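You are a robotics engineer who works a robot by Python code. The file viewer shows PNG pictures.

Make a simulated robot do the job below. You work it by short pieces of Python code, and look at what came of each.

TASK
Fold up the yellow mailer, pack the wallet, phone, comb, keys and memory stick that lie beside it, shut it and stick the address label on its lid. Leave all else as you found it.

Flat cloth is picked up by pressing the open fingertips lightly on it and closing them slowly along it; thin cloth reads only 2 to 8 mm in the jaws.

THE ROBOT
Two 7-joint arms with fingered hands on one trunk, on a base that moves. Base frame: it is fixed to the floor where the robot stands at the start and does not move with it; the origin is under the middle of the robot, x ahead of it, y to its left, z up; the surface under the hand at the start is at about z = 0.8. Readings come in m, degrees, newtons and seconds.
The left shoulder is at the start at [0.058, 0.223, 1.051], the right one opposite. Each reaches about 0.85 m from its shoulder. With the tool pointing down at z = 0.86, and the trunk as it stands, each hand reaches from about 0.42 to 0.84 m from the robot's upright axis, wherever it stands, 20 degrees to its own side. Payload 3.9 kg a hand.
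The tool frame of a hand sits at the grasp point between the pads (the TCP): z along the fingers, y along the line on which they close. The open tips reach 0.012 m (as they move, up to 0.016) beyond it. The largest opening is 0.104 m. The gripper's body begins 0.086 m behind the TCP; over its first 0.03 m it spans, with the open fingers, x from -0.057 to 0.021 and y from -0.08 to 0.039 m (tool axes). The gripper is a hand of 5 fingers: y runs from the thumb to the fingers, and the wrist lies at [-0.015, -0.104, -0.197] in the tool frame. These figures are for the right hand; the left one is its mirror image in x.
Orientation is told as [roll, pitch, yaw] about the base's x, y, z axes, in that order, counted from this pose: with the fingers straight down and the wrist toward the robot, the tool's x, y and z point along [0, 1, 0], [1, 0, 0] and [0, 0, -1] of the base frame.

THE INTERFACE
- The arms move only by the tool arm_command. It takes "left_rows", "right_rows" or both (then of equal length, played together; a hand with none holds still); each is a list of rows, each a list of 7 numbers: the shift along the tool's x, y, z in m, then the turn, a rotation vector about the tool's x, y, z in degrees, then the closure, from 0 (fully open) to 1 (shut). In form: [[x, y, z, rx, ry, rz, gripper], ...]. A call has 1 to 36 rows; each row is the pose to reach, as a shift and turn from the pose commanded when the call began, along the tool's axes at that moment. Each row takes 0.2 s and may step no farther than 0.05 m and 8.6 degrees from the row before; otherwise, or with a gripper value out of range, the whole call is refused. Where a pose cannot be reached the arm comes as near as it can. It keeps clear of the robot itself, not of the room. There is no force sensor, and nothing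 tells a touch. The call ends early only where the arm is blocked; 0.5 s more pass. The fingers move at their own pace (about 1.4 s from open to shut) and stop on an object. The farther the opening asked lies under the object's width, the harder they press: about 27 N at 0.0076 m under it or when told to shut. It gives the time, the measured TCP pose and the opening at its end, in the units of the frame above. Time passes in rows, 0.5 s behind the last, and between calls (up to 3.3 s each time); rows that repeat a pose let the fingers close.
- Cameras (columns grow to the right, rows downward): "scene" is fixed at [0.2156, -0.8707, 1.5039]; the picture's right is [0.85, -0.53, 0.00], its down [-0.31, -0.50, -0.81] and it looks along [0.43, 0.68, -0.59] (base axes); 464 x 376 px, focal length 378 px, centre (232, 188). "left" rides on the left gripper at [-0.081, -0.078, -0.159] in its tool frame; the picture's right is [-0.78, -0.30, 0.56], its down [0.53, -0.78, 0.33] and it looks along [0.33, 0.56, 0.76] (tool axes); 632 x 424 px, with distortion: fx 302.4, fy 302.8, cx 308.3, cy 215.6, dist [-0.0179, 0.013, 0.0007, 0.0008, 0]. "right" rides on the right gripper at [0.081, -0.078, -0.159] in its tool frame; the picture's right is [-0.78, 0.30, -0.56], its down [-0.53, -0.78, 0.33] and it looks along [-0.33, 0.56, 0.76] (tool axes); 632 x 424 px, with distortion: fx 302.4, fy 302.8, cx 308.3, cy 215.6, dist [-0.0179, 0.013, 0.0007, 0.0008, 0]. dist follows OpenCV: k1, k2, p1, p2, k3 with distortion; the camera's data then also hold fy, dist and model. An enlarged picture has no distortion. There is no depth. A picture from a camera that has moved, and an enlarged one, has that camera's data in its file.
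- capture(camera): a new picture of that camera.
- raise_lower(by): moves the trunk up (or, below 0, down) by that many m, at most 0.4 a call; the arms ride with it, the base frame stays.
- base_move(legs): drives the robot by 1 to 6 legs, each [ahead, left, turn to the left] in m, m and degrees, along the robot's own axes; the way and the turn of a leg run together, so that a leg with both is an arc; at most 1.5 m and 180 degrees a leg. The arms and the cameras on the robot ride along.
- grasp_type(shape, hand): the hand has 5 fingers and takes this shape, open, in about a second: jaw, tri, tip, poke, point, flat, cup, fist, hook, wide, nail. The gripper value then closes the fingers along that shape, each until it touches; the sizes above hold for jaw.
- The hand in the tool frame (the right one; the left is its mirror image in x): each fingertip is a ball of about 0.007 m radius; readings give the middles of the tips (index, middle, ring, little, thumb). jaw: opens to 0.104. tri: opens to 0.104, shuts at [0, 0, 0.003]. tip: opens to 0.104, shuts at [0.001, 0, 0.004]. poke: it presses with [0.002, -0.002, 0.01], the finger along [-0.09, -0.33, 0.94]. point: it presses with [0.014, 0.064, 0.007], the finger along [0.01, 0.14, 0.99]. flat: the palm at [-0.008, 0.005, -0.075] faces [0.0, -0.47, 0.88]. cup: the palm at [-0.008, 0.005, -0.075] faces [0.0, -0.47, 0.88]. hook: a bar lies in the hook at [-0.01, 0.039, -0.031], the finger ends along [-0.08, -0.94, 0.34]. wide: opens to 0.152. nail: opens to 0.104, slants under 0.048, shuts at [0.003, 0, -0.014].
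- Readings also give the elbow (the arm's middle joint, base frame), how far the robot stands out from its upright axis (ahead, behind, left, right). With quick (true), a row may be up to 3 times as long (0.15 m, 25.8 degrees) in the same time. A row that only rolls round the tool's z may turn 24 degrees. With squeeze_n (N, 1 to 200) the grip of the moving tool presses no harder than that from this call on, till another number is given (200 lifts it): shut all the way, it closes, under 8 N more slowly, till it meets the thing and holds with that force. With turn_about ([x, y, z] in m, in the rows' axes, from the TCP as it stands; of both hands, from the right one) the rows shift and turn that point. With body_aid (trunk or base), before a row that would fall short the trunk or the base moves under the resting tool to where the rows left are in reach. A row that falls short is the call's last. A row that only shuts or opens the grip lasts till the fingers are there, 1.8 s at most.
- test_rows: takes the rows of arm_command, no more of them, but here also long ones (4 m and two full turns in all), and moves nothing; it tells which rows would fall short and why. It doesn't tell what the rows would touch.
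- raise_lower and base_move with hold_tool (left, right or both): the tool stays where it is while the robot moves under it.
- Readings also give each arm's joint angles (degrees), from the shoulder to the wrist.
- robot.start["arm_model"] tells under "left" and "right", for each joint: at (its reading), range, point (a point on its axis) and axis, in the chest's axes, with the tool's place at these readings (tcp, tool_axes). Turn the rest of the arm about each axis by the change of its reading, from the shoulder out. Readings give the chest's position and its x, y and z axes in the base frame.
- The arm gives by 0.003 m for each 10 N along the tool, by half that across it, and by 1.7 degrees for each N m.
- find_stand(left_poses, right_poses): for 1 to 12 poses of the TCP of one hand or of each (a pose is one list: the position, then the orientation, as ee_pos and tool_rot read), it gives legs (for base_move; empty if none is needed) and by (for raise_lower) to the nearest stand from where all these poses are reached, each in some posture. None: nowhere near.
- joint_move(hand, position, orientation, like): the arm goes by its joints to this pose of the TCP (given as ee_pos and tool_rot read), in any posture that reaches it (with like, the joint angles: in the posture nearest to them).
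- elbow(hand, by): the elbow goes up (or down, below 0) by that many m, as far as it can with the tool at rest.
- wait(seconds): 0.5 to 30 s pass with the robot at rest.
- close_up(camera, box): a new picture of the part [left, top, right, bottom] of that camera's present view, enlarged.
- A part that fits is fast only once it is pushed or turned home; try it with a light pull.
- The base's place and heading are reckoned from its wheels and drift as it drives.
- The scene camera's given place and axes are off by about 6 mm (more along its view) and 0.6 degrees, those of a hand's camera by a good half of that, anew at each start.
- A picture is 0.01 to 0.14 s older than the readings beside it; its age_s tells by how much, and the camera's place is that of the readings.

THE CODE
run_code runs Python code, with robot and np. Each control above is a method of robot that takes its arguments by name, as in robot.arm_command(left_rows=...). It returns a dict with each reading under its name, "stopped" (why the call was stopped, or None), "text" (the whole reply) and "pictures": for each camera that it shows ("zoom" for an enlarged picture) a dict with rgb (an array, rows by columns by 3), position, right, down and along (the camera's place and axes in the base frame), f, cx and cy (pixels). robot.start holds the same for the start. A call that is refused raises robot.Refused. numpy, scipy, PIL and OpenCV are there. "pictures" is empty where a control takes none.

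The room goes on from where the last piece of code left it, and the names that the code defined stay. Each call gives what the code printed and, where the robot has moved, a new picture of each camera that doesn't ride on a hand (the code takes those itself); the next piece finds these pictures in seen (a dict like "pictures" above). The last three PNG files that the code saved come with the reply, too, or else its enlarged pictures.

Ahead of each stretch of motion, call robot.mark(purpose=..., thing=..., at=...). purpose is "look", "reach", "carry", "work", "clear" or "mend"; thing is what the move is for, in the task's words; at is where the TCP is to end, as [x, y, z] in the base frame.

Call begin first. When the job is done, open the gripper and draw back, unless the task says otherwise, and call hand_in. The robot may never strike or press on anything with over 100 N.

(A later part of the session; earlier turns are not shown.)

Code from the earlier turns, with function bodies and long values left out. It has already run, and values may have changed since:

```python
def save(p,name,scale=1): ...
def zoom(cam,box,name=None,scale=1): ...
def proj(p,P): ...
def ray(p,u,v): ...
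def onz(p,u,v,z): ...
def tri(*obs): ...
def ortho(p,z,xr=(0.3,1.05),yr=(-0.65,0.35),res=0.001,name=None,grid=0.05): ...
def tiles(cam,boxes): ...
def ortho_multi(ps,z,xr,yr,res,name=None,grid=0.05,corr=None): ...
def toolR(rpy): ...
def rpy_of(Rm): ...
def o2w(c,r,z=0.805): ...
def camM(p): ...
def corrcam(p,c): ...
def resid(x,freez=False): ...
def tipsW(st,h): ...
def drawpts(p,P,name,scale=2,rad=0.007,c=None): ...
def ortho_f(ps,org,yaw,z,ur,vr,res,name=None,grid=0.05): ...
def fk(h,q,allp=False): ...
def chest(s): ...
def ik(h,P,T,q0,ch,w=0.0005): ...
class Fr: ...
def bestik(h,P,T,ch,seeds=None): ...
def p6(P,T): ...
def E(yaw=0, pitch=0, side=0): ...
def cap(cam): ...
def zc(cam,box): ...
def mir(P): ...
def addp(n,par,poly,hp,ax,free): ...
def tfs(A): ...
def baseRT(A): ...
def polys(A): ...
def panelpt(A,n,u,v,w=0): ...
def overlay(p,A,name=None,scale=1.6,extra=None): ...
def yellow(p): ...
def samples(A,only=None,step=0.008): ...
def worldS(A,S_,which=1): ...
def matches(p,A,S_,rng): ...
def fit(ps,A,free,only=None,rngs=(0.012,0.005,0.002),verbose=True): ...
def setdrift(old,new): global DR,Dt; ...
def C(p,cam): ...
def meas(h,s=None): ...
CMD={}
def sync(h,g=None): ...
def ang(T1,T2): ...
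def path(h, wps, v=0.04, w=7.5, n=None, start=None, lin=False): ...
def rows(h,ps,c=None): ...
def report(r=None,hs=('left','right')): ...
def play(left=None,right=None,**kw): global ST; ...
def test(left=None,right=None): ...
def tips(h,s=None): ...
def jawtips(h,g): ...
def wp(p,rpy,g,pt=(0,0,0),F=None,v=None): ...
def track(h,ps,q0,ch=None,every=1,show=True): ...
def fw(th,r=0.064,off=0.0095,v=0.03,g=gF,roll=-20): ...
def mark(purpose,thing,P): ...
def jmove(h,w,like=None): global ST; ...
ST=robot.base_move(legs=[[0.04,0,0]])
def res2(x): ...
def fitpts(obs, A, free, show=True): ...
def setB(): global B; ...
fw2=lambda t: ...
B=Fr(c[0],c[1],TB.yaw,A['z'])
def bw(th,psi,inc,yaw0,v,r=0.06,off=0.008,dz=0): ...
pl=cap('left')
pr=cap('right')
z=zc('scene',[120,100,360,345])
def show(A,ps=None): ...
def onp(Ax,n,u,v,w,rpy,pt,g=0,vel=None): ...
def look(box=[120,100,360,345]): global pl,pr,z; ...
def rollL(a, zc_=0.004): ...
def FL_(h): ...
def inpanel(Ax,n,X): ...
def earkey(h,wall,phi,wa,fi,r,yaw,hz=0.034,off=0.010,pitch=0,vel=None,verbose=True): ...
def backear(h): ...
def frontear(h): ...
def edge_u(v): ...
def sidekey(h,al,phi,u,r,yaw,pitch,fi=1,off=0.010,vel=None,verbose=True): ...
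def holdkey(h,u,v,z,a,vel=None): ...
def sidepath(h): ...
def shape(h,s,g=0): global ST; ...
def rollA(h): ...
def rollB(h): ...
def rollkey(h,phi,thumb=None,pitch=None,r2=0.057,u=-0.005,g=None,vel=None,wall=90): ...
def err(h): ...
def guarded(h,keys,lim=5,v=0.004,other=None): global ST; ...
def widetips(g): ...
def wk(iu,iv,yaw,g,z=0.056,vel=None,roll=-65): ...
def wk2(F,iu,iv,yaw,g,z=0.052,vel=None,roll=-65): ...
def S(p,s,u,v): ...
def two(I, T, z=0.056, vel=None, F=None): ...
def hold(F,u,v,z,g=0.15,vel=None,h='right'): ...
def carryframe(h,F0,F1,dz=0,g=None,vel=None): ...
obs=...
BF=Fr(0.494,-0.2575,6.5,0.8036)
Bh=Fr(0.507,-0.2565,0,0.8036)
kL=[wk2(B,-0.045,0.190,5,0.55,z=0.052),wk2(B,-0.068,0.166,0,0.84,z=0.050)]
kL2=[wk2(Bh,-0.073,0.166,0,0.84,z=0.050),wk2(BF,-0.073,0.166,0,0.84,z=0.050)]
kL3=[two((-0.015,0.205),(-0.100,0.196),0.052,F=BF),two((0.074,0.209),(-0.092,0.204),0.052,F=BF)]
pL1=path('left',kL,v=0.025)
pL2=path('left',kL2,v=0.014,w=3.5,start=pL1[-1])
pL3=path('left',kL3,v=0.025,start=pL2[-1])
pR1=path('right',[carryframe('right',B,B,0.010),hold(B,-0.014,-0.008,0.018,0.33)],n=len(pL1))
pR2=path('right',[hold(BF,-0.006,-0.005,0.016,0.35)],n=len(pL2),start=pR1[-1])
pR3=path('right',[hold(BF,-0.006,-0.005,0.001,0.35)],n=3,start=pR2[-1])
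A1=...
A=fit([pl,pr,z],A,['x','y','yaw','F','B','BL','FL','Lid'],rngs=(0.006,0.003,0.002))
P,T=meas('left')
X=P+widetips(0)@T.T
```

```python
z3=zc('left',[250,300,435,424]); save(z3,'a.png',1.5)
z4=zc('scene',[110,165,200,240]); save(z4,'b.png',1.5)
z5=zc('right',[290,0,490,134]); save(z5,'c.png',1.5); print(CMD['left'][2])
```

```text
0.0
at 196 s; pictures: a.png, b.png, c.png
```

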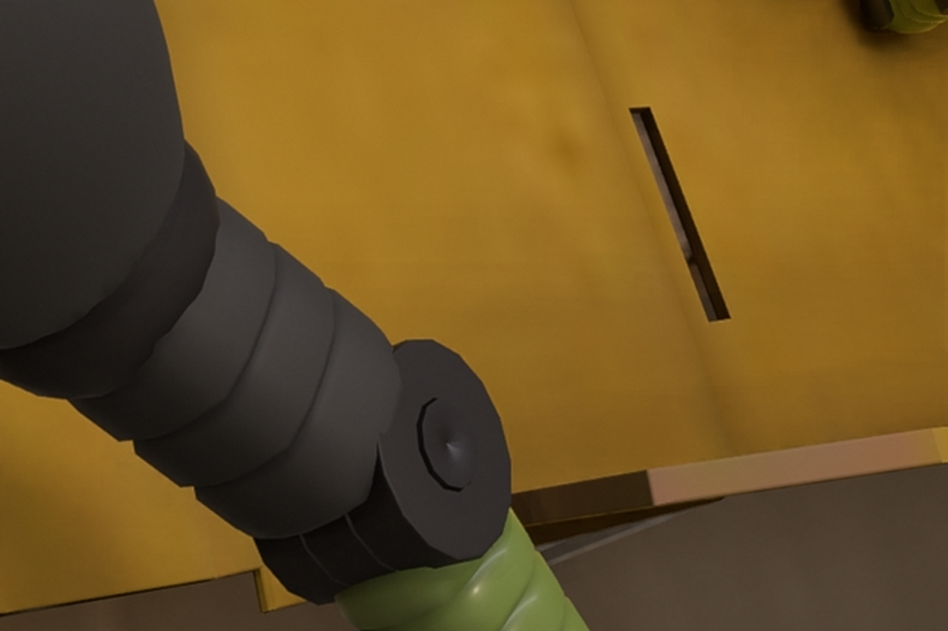

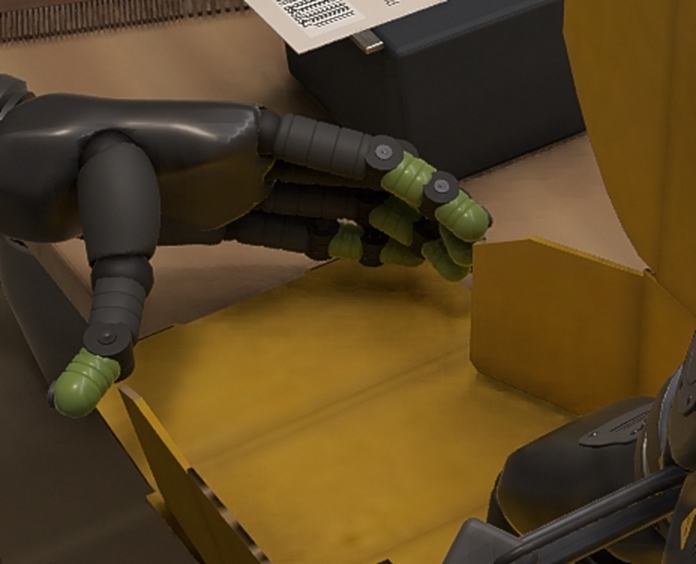

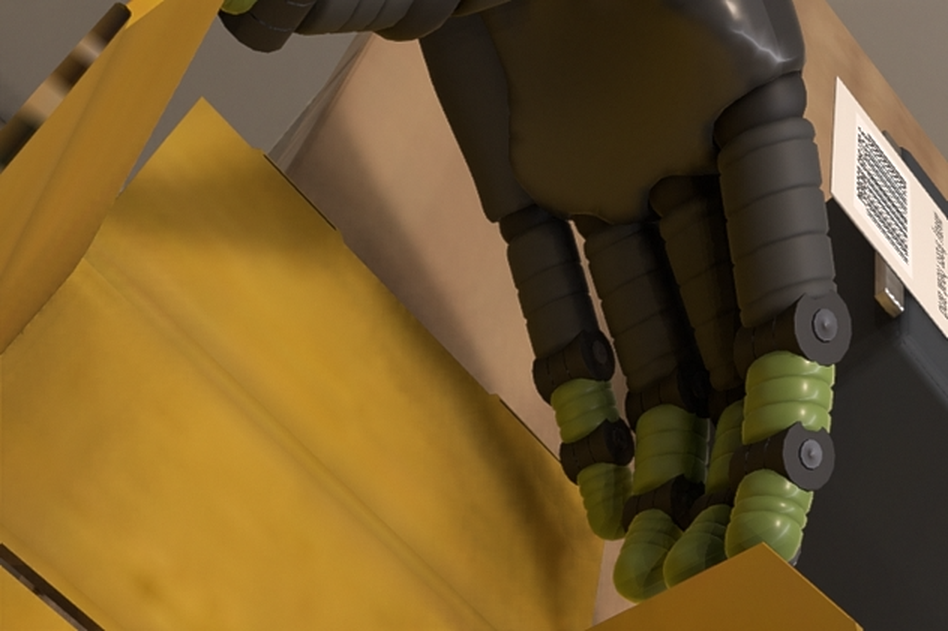

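```python
def tipE(wall,phi,r,wa=83,h=0.05,off=0.0097):
    su=1 if wall=='B' else -1
    return B.b(panelpt(dict(A,**{wall:wa,wall+'L':phi}),wall+'L',su*(0.0787+h),0.1225+r,-off))
seq=[((0.069,0.200),(-0.097,0.204),0.051,2),((0.069,0.183),(-0.096,0.190),0.051,2)]
for pf,rf,pb,rb,n in [(20,0.067,35,0.061,2),(40,0.065,48,0.060,3),(65,0.062,68,0.058,3),(90,0.059,90,0.056,2),(110,0.056,110,0.054,2),(131,0.054,131,0.052,2)]:
    I=tipE('B',pb,rb,h=0.046); T=tipE('F',pf,rf,h=0.042); seq.append((I[:2],T[:2],0.052,n)); print(pf,I,T)
seq+=[(seq[-1][0],seq[-1][1],0.052,1),((0.038,0.125),(-0.038,0.125),0.054,2),((0.038,0.160),(-0.038,0.160),0.058,1)]
pL=[]; st=CMD['left']
for I,T,zz,n in seq:
    k=two(I,T,zz); pL+=path('left',[k],n=n,start=st); st=pL[-1]
print([round(p[2],2) for p in pL]); test(pL)
mark('work','mailer',pL[-4][0])
r=play(pL[:9])
look(); A1=fit([pl,pr,z],dict(A,BL=48,FL=40),['x','y','yaw','F','B','BL','FL','Lid'],rngs=(0.008,0.004,0.002)); show(A1); print(B.b(tips('left')))
```

```text
20 [0.0568 0.1776 0.0482] [-0.0694  0.1885  0.0427]
40 [0.046  0.1693 0.0496] [-0.0491  0.178   0.0451]
65 [0.0342 0.1525 0.051 ] [-0.0318  0.1568  0.0473]
90 [0.0287 0.1314 0.0517] [-0.0253  0.1314  0.0481]
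110 [0.0309 0.1124 0.0514] [-0.0286  0.1117  0.0477]
131 [0.0396 0.0951 0.0504] [-0.0376  0.0938  0.0466]
[0.0, 0.0, 0.0, 0.01, 0.13, 0.26, 0.33, 0.4, 0.46, 0.53, 0.59, 0.66, 0.7, 0.74, 0.72, 0.7, 0.64, 0.58, 0.58, 0.59, 0.59, 0.59]
22 rows: every row is in reach
left fingertips at the last pose, as now bent (base frame): [[0.557, -0.087, 0.872], [0.558, -0.081, 0.856], [0.556, -0.072, 0.843], [0.549, -0.046, 0.835], [0.394, -0.098, 0.869]]
["left joints allow a turn about the tool's z of: [150.0, -180.0]"]
t 197.9
left box [-0.0008  0.1819  0.0515] rpy [-65.8  -0.4  -3.9] err mm [0.5 4.1 3.6] deg 0.9 gap 0.1247 q [  1.  47. -16. 101. 109. -37.   3.]
right box [-0.0015  0.0063  0.0114] rpy [-0.3 -0.6 91.6] err mm [1.6 1.5 7.4] deg 0.7 gap 0.0672 q [  37.   14.  -42.   91. -118.   82.  134.]
{'x': 0.4922, 'y': -0.2688, 'yaw': 4.5089, 'F': 81.8696, 'B': 82.5602, 'BL': 38.2469, 'FL': 45.3324, 'Lid': -0.2516} n 286 med mm 0.56
[[ 0.0555  0.1729  0.0554]
 [ 0.0495  0.18    0.0397]
 [ 0.0509  0.1895  0.0274]
 [ 0.0518  0.2102  0.0196]
 [-0.0813  0.199   0.0551]]
at 198 s; pictures: scene, a.png, b.png, c.png
```

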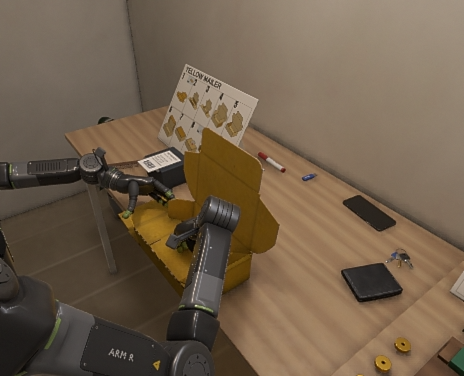

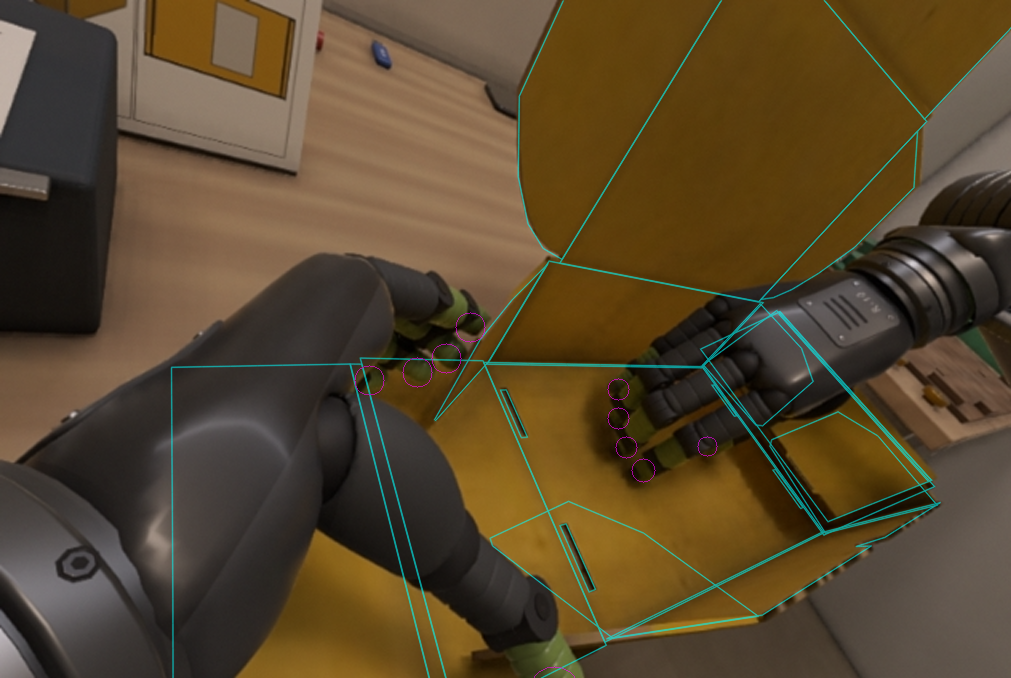

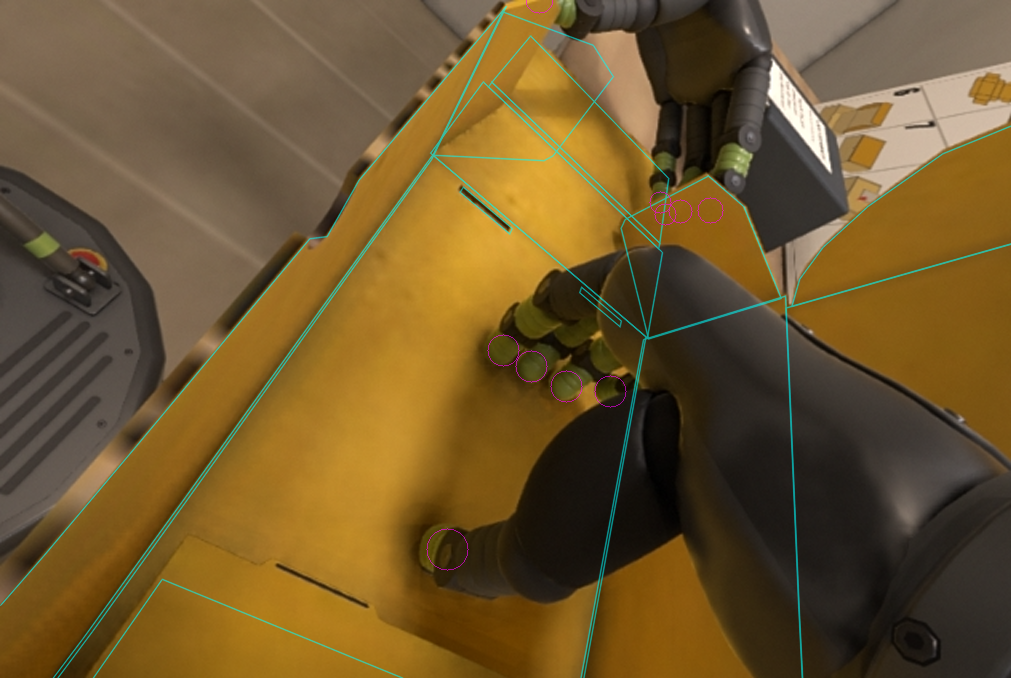

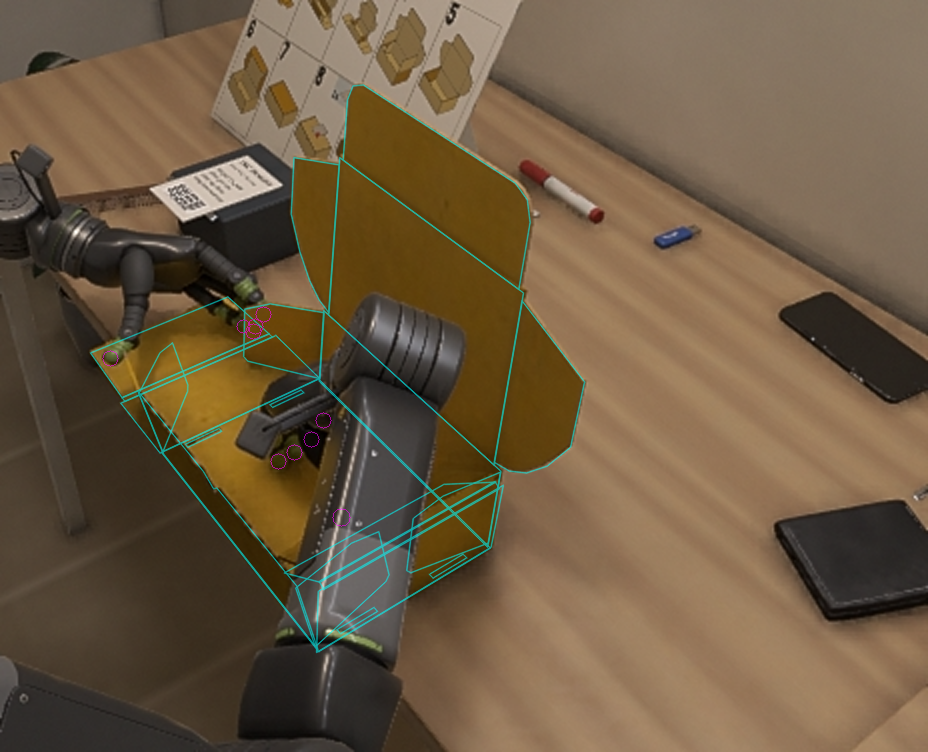

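```python
A=fitpts([(pl,1.6,(473,655),'FL',-0.086,0.197)],dict(A1,FL=8),['FL']); setB()
X=tips('left'); print(np.round(inpanel({},'FL',X[4])-[-0.0787,0.1225,0],4), ST['left_fingertips'])
z3=zc('left',[270,324,420,424]); overlay(z3,A,'a.png',1.5)
z4=zc('scene',[130,190,190,240]); overlay(z4,A,'b.png',1.5,extra=X)
z5=zc('right',[290,0,400,74]); overlay(z5,A,'c.png',1.5)
```

```text
{'FL': 11.6936} res mm [-0.3  0. ]
[-0.0557  0.077  -0.0116] [[-0.0053, 0.0568, 0.0032], [0.0117, 0.0503, 0.0035], [0.0269, 0.0509, -0.0001], [0.0425, 0.0504, -0.0158], [0.001, -0.0814, -0.0123]]
at 198 s; pictures: a.png, b.png, c.png
```

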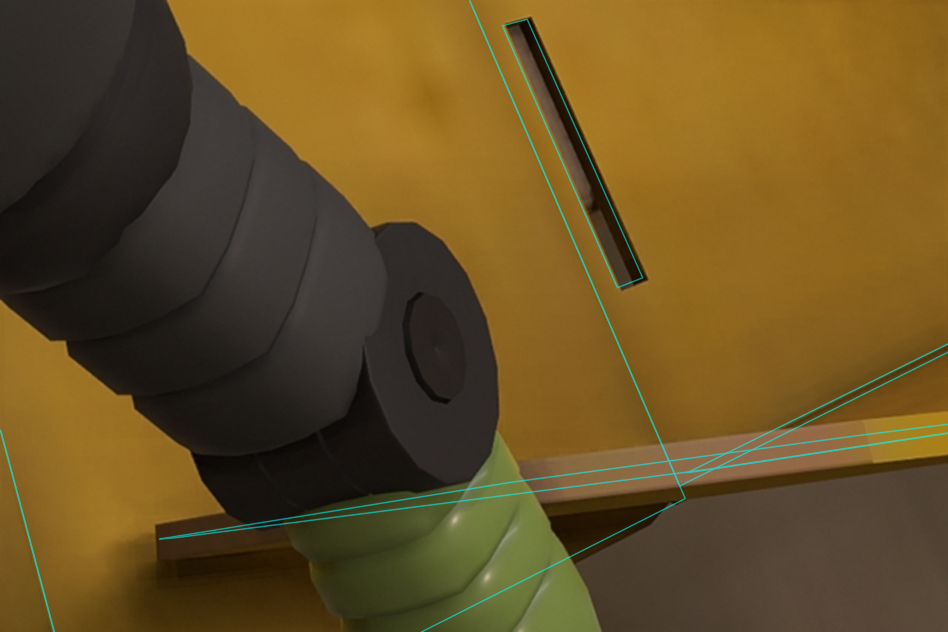

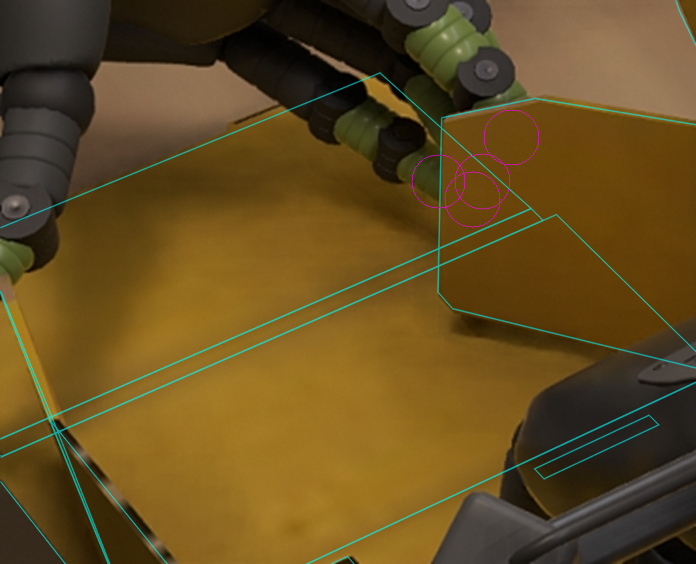

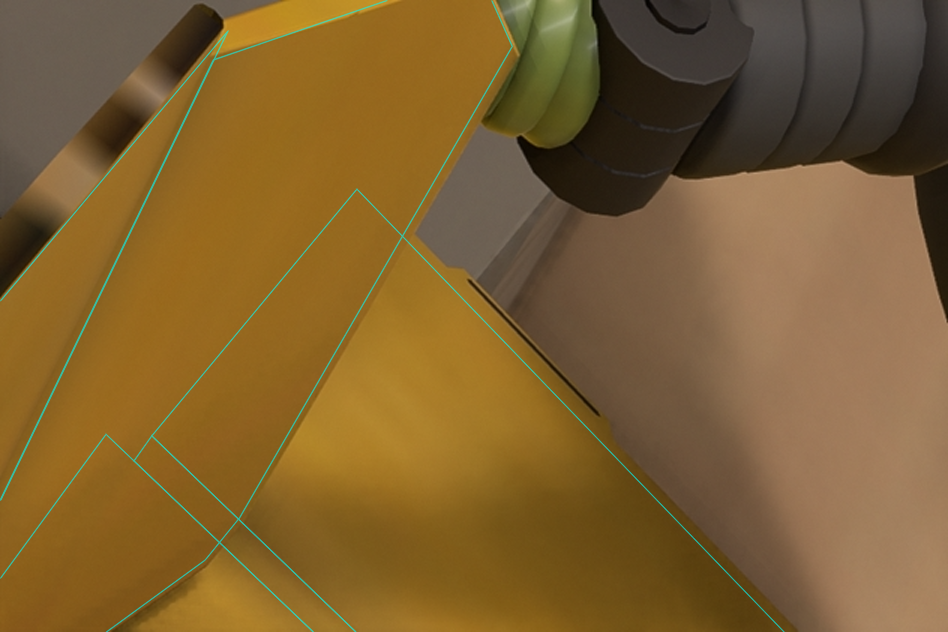

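```python
k1=two((0.057,0.174),(-0.070,0.196),0.050); k2=two((0.055,0.173),(-0.058,0.190),0.050); k3=two((0.048,0.169),(-0.046,0.179),0.050)
print([round(k[2],2) for k in(k1,k2,k3)],[B.b(k[0]) for k in (CMD['left'],k1,k2,k3)])
p=path('left',[k1],n=2); p+=path('left',[k2],n=3,start=p[-1]); p+=path('left',[k3],n=3,start=p[-1])
mark('work','mailer',k3[0])
r=play(p)
look(); A1=fit([pl,pr,z],dict(A,BL=46,FL=42),['x','y','yaw','F','B','BL','FL','Lid'],rngs=(0.008,0.004,0.002)); show(A1); print(B.b(tips('left')))
```

```text
[0.24, 0.34, 0.47] [array([-0.0016,  0.179 ,  0.0479]), array([-0.0063,  0.1867,  0.0448]), array([-0.001 ,  0.1855,  0.0458]), array([0.0013, 0.1781, 0.0459])]
["left joints allow a turn about the tool's z of: [150.0, -180.0]"]
t 200.2
left box [0.0018 0.1805 0.05  ] rpy [-65.8  -0.7  -4.9] err mm [0.5 2.4 4.1] deg 1.1 gap 0.12 q [  2.  46. -16. 100. 109. -38.   2.]
right box [-0.0014  0.0075  0.0115] rpy [-0.2 -0.1 91.8] err mm [1.7 1.5 7.5] deg 0.3 gap 0.0607 q [  37.   14.  -42.   91. -118.   82.  134.]
{'x': 0.4924, 'y': -0.268, 'yaw': 4.716, 'F': 82.53, 'B': 82.8332, 'BL': 40.2196, 'FL': 51.8297, 'Lid': 0.7532} n 289 med mm 0.47
[[ 0.0546  0.1696  0.0542]
 [ 0.0494  0.1771  0.0383]
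 [ 0.0524  0.1877  0.0256]
 [ 0.0536  0.2069  0.0187]
 [-0.0755  0.196   0.052 ]]
at 200 s; pictures: scene, a.png, b.png, c.png
```

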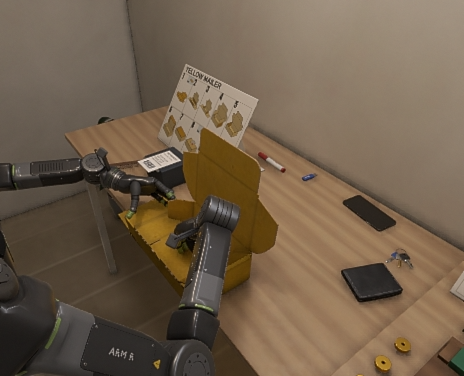

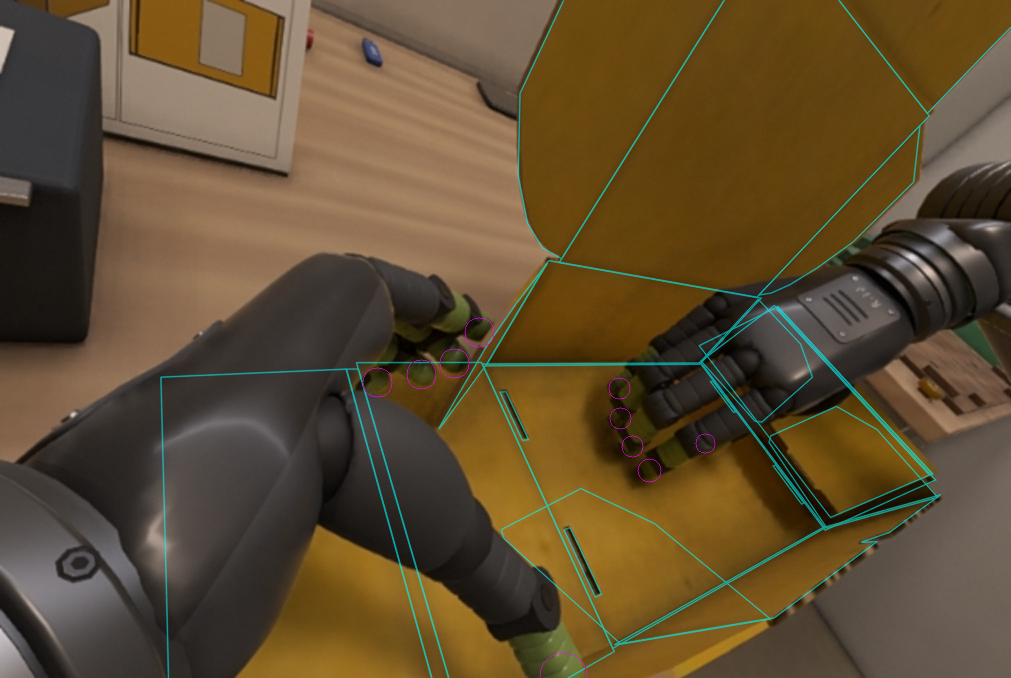

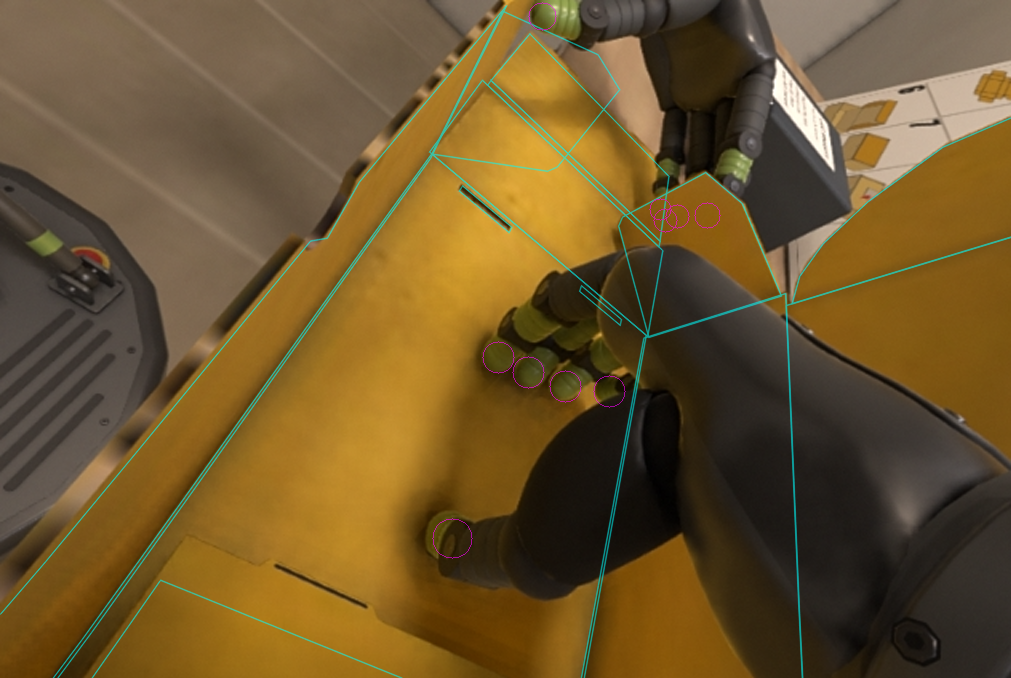

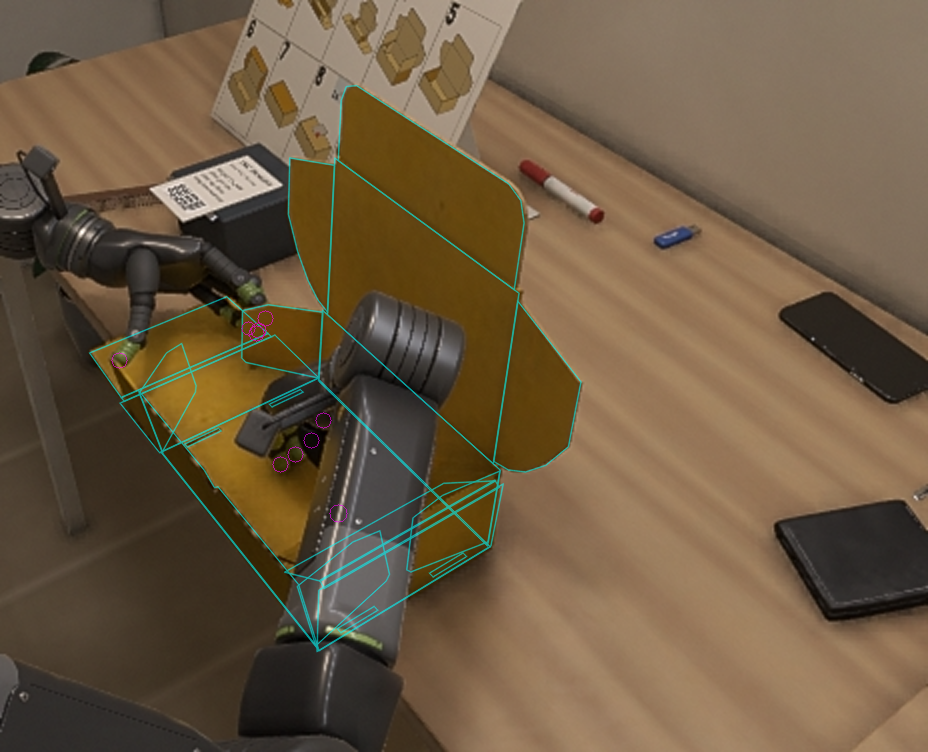

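```python
look(); A=fit([pl,pr,z],dict(A1,FL=0),['x','y','yaw','F','B','BL','FL','Lid'],rngs=(0.008,0.004,0.002)); setB(); show(A)
z4=zc('scene',[115,175,195,240]); save(z4,'c.png',1.5)
```

```text
{'x': 0.4924, 'y': -0.2681, 'yaw': 4.6873, 'F': 82.4877, 'B': 83.0022, 'BL': 39.2423, 'FL': 1.7946, 'Lid': 0.5297} n 300 med mm 0.53
at 200 s; pictures: a.png, b.png, c.png
```

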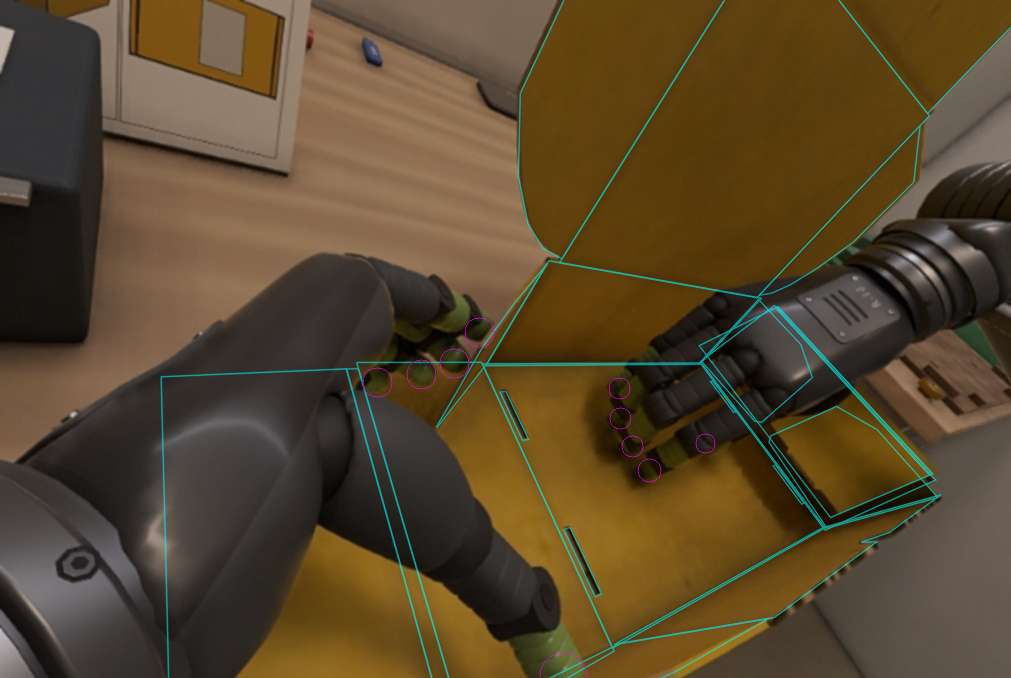

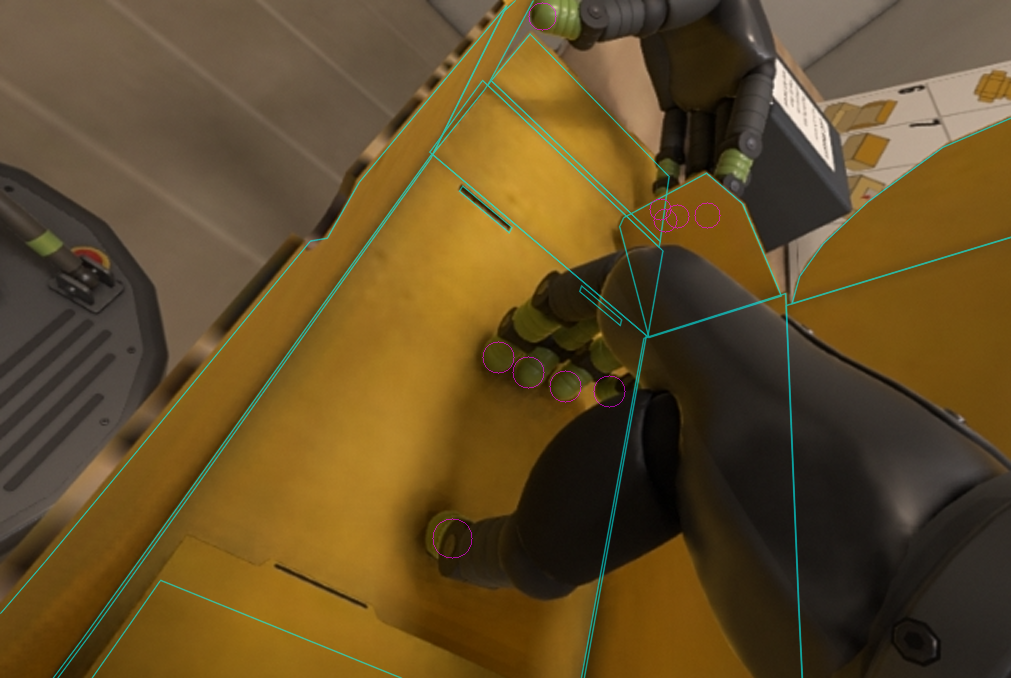

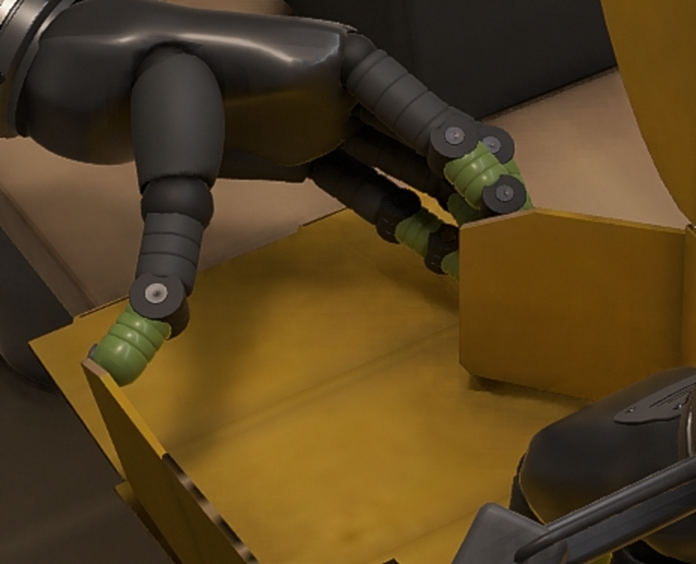

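```python
def tk(T,yaw,g,z=0.047,vel=None): return wp((T[0],T[1],z),(-65,0,yaw),g,widetips(g)[1],v=vel)
p=path('left',[wk2(B,0.057,0.175,-10,0.47,z=0.051)],n=3)
p+=[p[-1]]
for ph,r_,yaw,g,n in [(60,0.058,-6,0.58,3),(90,0.056,-2,0.66,2),(121,0.053,0,0.66,3)]:
    I=tipE('B',ph,r_,h=0.046); p+=path('left',[wk2(B,I[0],I[1],yaw,g,z=0.052)],n=n,start=p[-1])
ks=[wk2(B,0.030,0.135,0,0.64,z=0.052),wk2(B,0.012,0.185,0,0.62,z=0.052),tk((-0.078,0.214),0,0.62),tk((-0.099,0.210),0,0.62)]
p2=path('left',ks,v=0.028,start=p[-1])
mark('work','mailer',p[-1][0])
r=play(p+p2)
look(); A1=fit([pl,pr,z],dict(A,BL=82,FL=2),['x','y','yaw','F','B','BL','FL','Lid'],rngs=(0.008,0.004,0.002)); show(A1); print(B.b(tips('left')))
```

```text
["left joints allow a turn about the tool's z of: [170.0, -10.0]"]
t 204.7
left box [-0.0608  0.2137  0.0527] rpy [-66.2  -0.5  -0.2] err mm [2.4 0.8 4.3] deg 1.3 gap 0.0553 q [-19.  52.  -4. 110. 117. -32.  -4.]
right box [-0.0018  0.0064  0.0115] rpy [-0.3  0.  91.6] err mm [1.6 1.2 7.5] deg 0.4 gap 0.0618 q [  37.   14.  -43.   91. -118.   82.  134.]
{'x': 0.4933, 'y': -0.2683, 'yaw': 4.7791, 'F': 81.0371, 'B': 82.399, 'BL': 85.6884, 'FL': 2.6179, 'Lid': 0.1961} n 285 med mm 0.60
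[[-0.0241  0.2076  0.057 ]
 [-0.0254  0.2149  0.041 ]
 [-0.0245  0.2244  0.028 ]
 [-0.0222  0.2414  0.0199]
 [-0.0974  0.2109  0.0514]]
at 205 s; pictures: scene, a.png, b.png, c.png
```

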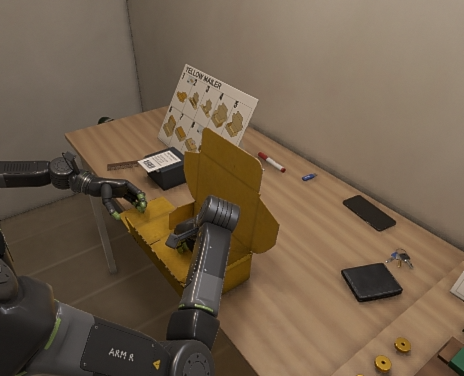

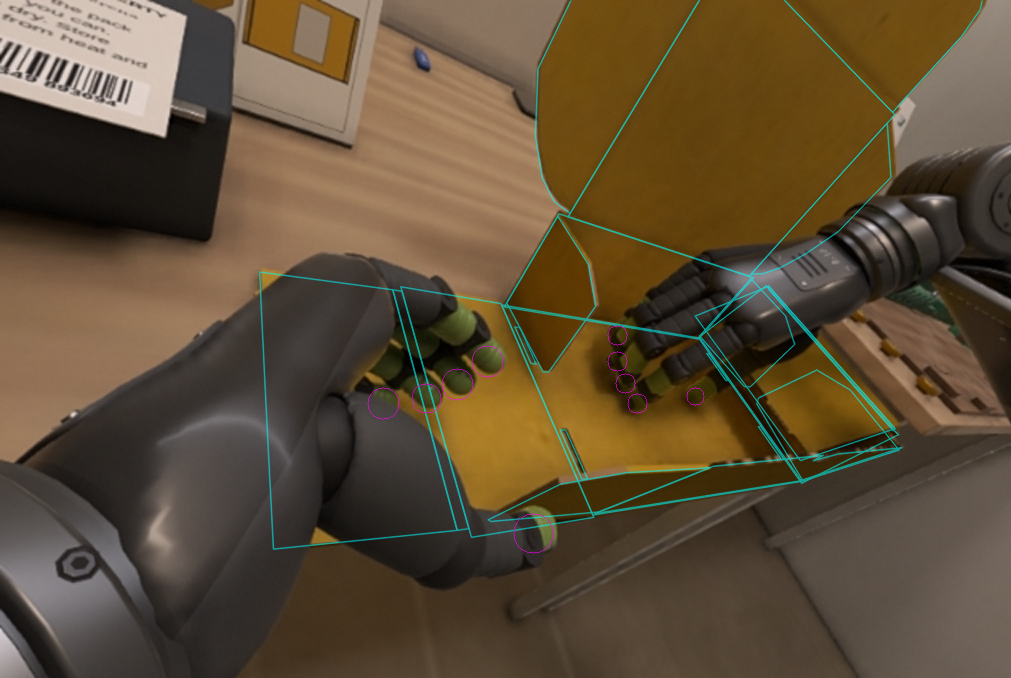

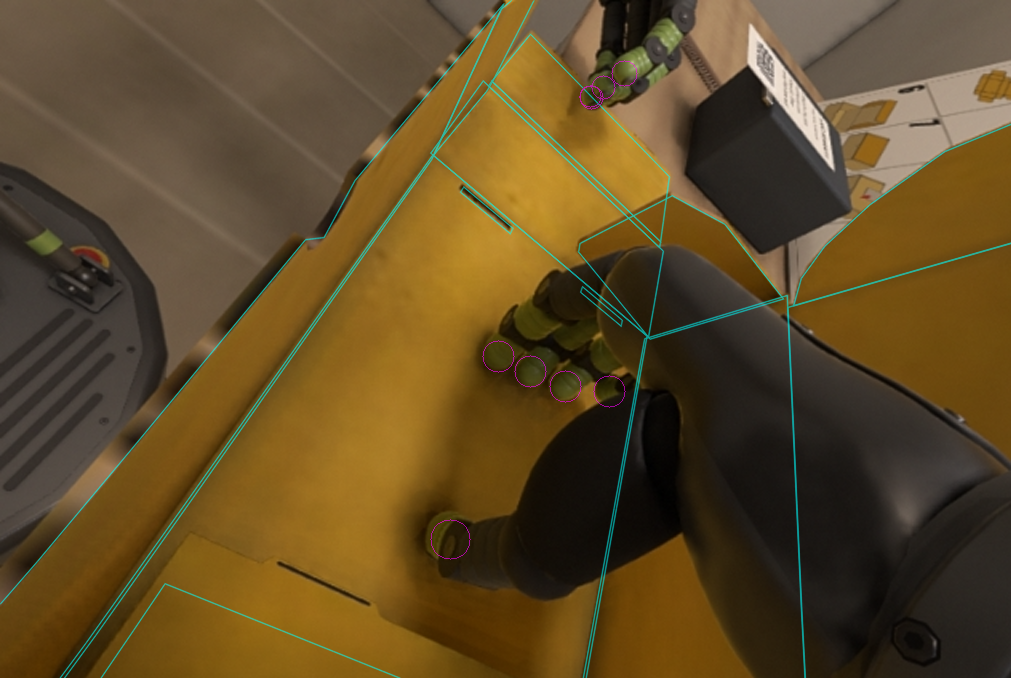

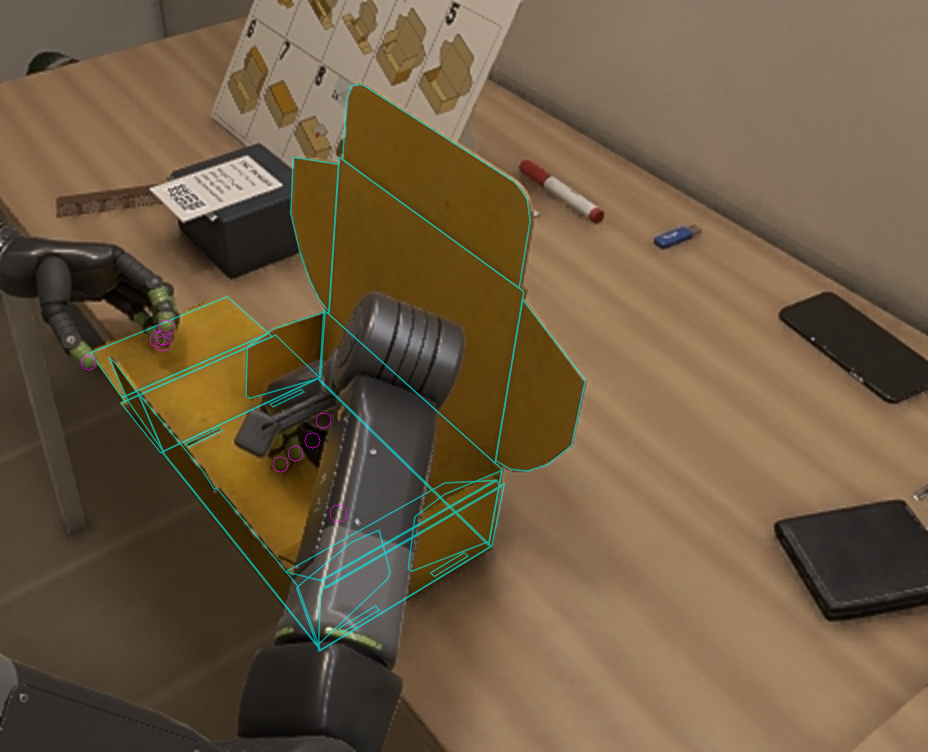

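```python
A=A1; setB()
p=path('left',[tk((-0.100,0.181),0,0.62,0.044)],n=2)
for ph,r_,n in [(20,0.058,2),(45,0.057,2),(70,0.056,2),(90,0.055,1),(110,0.054,1),(129,0.054,2)]:
    T=tipE('F',ph,r_,wa=82,h=0.042); p+=path('left',[tk((T[0]-0.001,T[1]),0,0.62,0.044)],n=n,start=p[-1])
p+=[p[-1]]
Ff=FL_('left'); fd=np.array([0,0.88,0.47])
mid=((Ff[0]-0.036*fd)+(Ff[3]-0.014*fd))/2
def press(z,v=0.1225,u=0.0,vel=None): return wp((u,v,z),(0,-25,-94),0,mid,v=vel)
k=press(0.080); X=B.b(k[0]+Ff@k[1].T); print(X, B.b(k[0]), B.b(k[0]+k[1]@np.array([0.015,-0.104,-0.197])))
pre=press(0.135,0.150); print(B.b(pre[0]))
ks=[tk((-0.038,0.150),0,0.62,0.050,vel=0.03),(pre[0],pre[1],0.62)]
p2=path('left',ks,v=0.03,w=8,start=p[-1])
q=track('left',p+p2+[k],ST['left_joint angles'],every=3)
test(p+p2+[press(0.11),k])
for i in range(0,len(p2),2): print(np.round(B.b(p2[i][0]+jawtips('left',0.45)@p2[i][1].T)[[0,3,4]],3).tolist())
```

```text
[[-0.0359  0.0881  0.0777]
 [-0.0151  0.0769  0.0781]
 [ 0.0071  0.0844  0.0786]
 [ 0.0324  0.1072  0.0796]
 [-0.0618  0.1359  0.0817]] [-0.0193  0.1644  0.015 ] [0.008  0.3404 0.1496]
[-0.0193  0.1919  0.07  ]
0 [-18.  53.  -8. 112. 112. -28.  -0.] err 0.000 0.0 margin 32 elbow [-0.45  0.49  0.19] wrist [-0.17  0.38  0.12]
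3 [ -9.  52. -15. 109. 108. -27.   5.] err 0.000 0.0 margin 35 elbow [-0.42  0.48  0.17] wrist [-0.14  0.37  0.12]
6 [ -0.  49. -22. 106. 102. -26.  12.] err 0.000 0.0 margin 38 elbow [-0.39  0.47  0.16] wrist [-0.11  0.35  0.12]
9 [  6.  45. -29. 107.  86. -24.  26.] err 0.000 0.0 margin 37 elbow [-0.36  0.45  0.15] wrist [-0.1   0.3   0.12]
12 [  6.  44. -30. 109.  78. -24.  32.] err 0.000 0.0 margin 35 elbow [-0.36  0.44  0.14] wrist [-0.11  0.28  0.12]
15 [  1.  45. -17. 104. 102. -35.   3.] err 0.000 0.0 margin 40 elbow [-0.38  0.45  0.15] wrist [-0.1   0.35  0.12]
18 [  6.  43. -13.  97. 111. -51. -24.] err 0.000 0.0 margin 47 elbow [-0.36  0.45  0.14] wrist [-0.06  0.38  0.13]
21 [ 13.  42. -14.  93. 112. -65. -44.] err 0.000 0.0 margin 50 elbow [-0.33  0.44  0.15] wrist [-0.03  0.39  0.15]
24 [ 19.  42. -17.  91. 111. -76. -60.] err 0.000 0.0 margin 39 elbow [-0.3   0.44  0.15] wrist [-0.01  0.39  0.18]
27 [ 25.  42. -20.  92. 107. -84. -75.] err 0.000 0.0 margin 31 elbow [-0.28  0.44  0.16] wrist [0.01 0.37 0.2 ]
28 [ 23.  38. -24.  87. 102. -80. -80.] err 0.000 0.0 margin 35 elbow [-0.28  0.42  0.14] wrist [0.01 0.34 0.15]
30 rows: every row is in reach
left fingertips at the last pose, as now bent (base frame): [[0.456, -0.141, 0.834], [0.473, -0.14, 0.835], [0.489, -0.138, 0.838], [0.504, -0.135, 0.85], [0.461, -0.075, 0.804]]
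[[0.034, 0.127, 0.053], [0.034, 0.165, 0.017], [-0.038, 0.131, 0.048]]
[[0.031, 0.15, 0.061], [0.038, 0.189, 0.027], [-0.04, 0.161, 0.049]]
[[0.024, 0.154, 0.07], [0.044, 0.193, 0.041], [-0.04, 0.179, 0.047]]
[[0.015, 0.156, 0.077], [0.047, 0.193, 0.056], [-0.039, 0.194, 0.047]]
[[0.005, 0.157, 0.082], [0.046, 0.188, 0.07], [-0.035, 0.206, 0.047]]
[[-0.006, 0.158, 0.085], [0.041, 0.181, 0.083], [-0.03, 0.215, 0.048]]
[[-0.017, 0.158, 0.085], [0.033, 0.173, 0.093], [-0.024, 0.221, 0.05]]
[[-0.028, 0.159, 0.082], [0.021, 0.163, 0.099], [-0.017, 0.224, 0.052]]
at 205 s; pictures: scene
```

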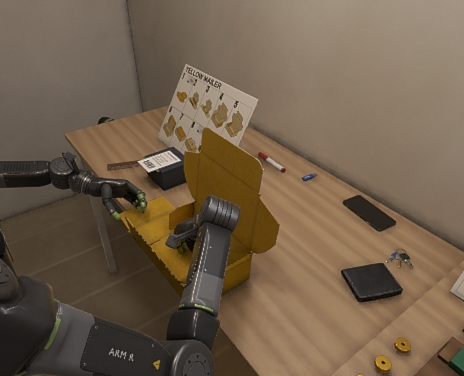

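```python
mark('work','mailer',p[-1][0])
r=play(p+p2)
mark('reach','mailer',press(0.076)[0])
shape('left','flat')
look(); A1=fit([pl,pr,z],dict(A,BL=90,FL=90),['x','y','yaw','F','B','BL','FL','Lid'],rngs=(0.008,0.004,0.002)); show(A1); print(B.b(tips('left')))
```

```text
["left joints allow a turn about the tool's z of: [120.0, -210.0]"]
t 210.8
left box [-0.0173  0.1923  0.0742] rpy [  0.7 -25.9 -94.6] err mm [2.  0.4 4.2] deg 1.1 gap 0.0578 q [ 25.  44. -21.  92. 109. -82. -76.]
right box [-0.0024  0.0069  0.0114] rpy [-0.2  0.  91.5] err mm [1.8 1.4 7.4] deg 0.3 gap 0.0619 q [  37.   14.  -43.   91. -118.   82.  134.]
t 211.7 None [[-0.0111, 0.0938, -0.0219], [0.0101, 0.1046, -0.0171], [0.0326, 0.0949, -0.0211], [0.0536, 0.0713, -0.0309], [-0.0448, 0.0545, -0.0469]]
{'x': 0.4895, 'y': -0.2688, 'yaw': 3.8897, 'F': 82.6905, 'B': 82.4206, 'BL': 87.4472, 'FL': 91.243, 'Lid': -0.4943} n 303 med mm 0.75
[[-0.0361  0.1182  0.1337]
 [-0.0158  0.1049  0.1343]
 [ 0.0074  0.1137  0.1338]
 [ 0.0302  0.1376  0.1325]
 [-0.0664  0.1667  0.1387]]
at 212 s; pictures: scene, a.png, b.png, c.png
```

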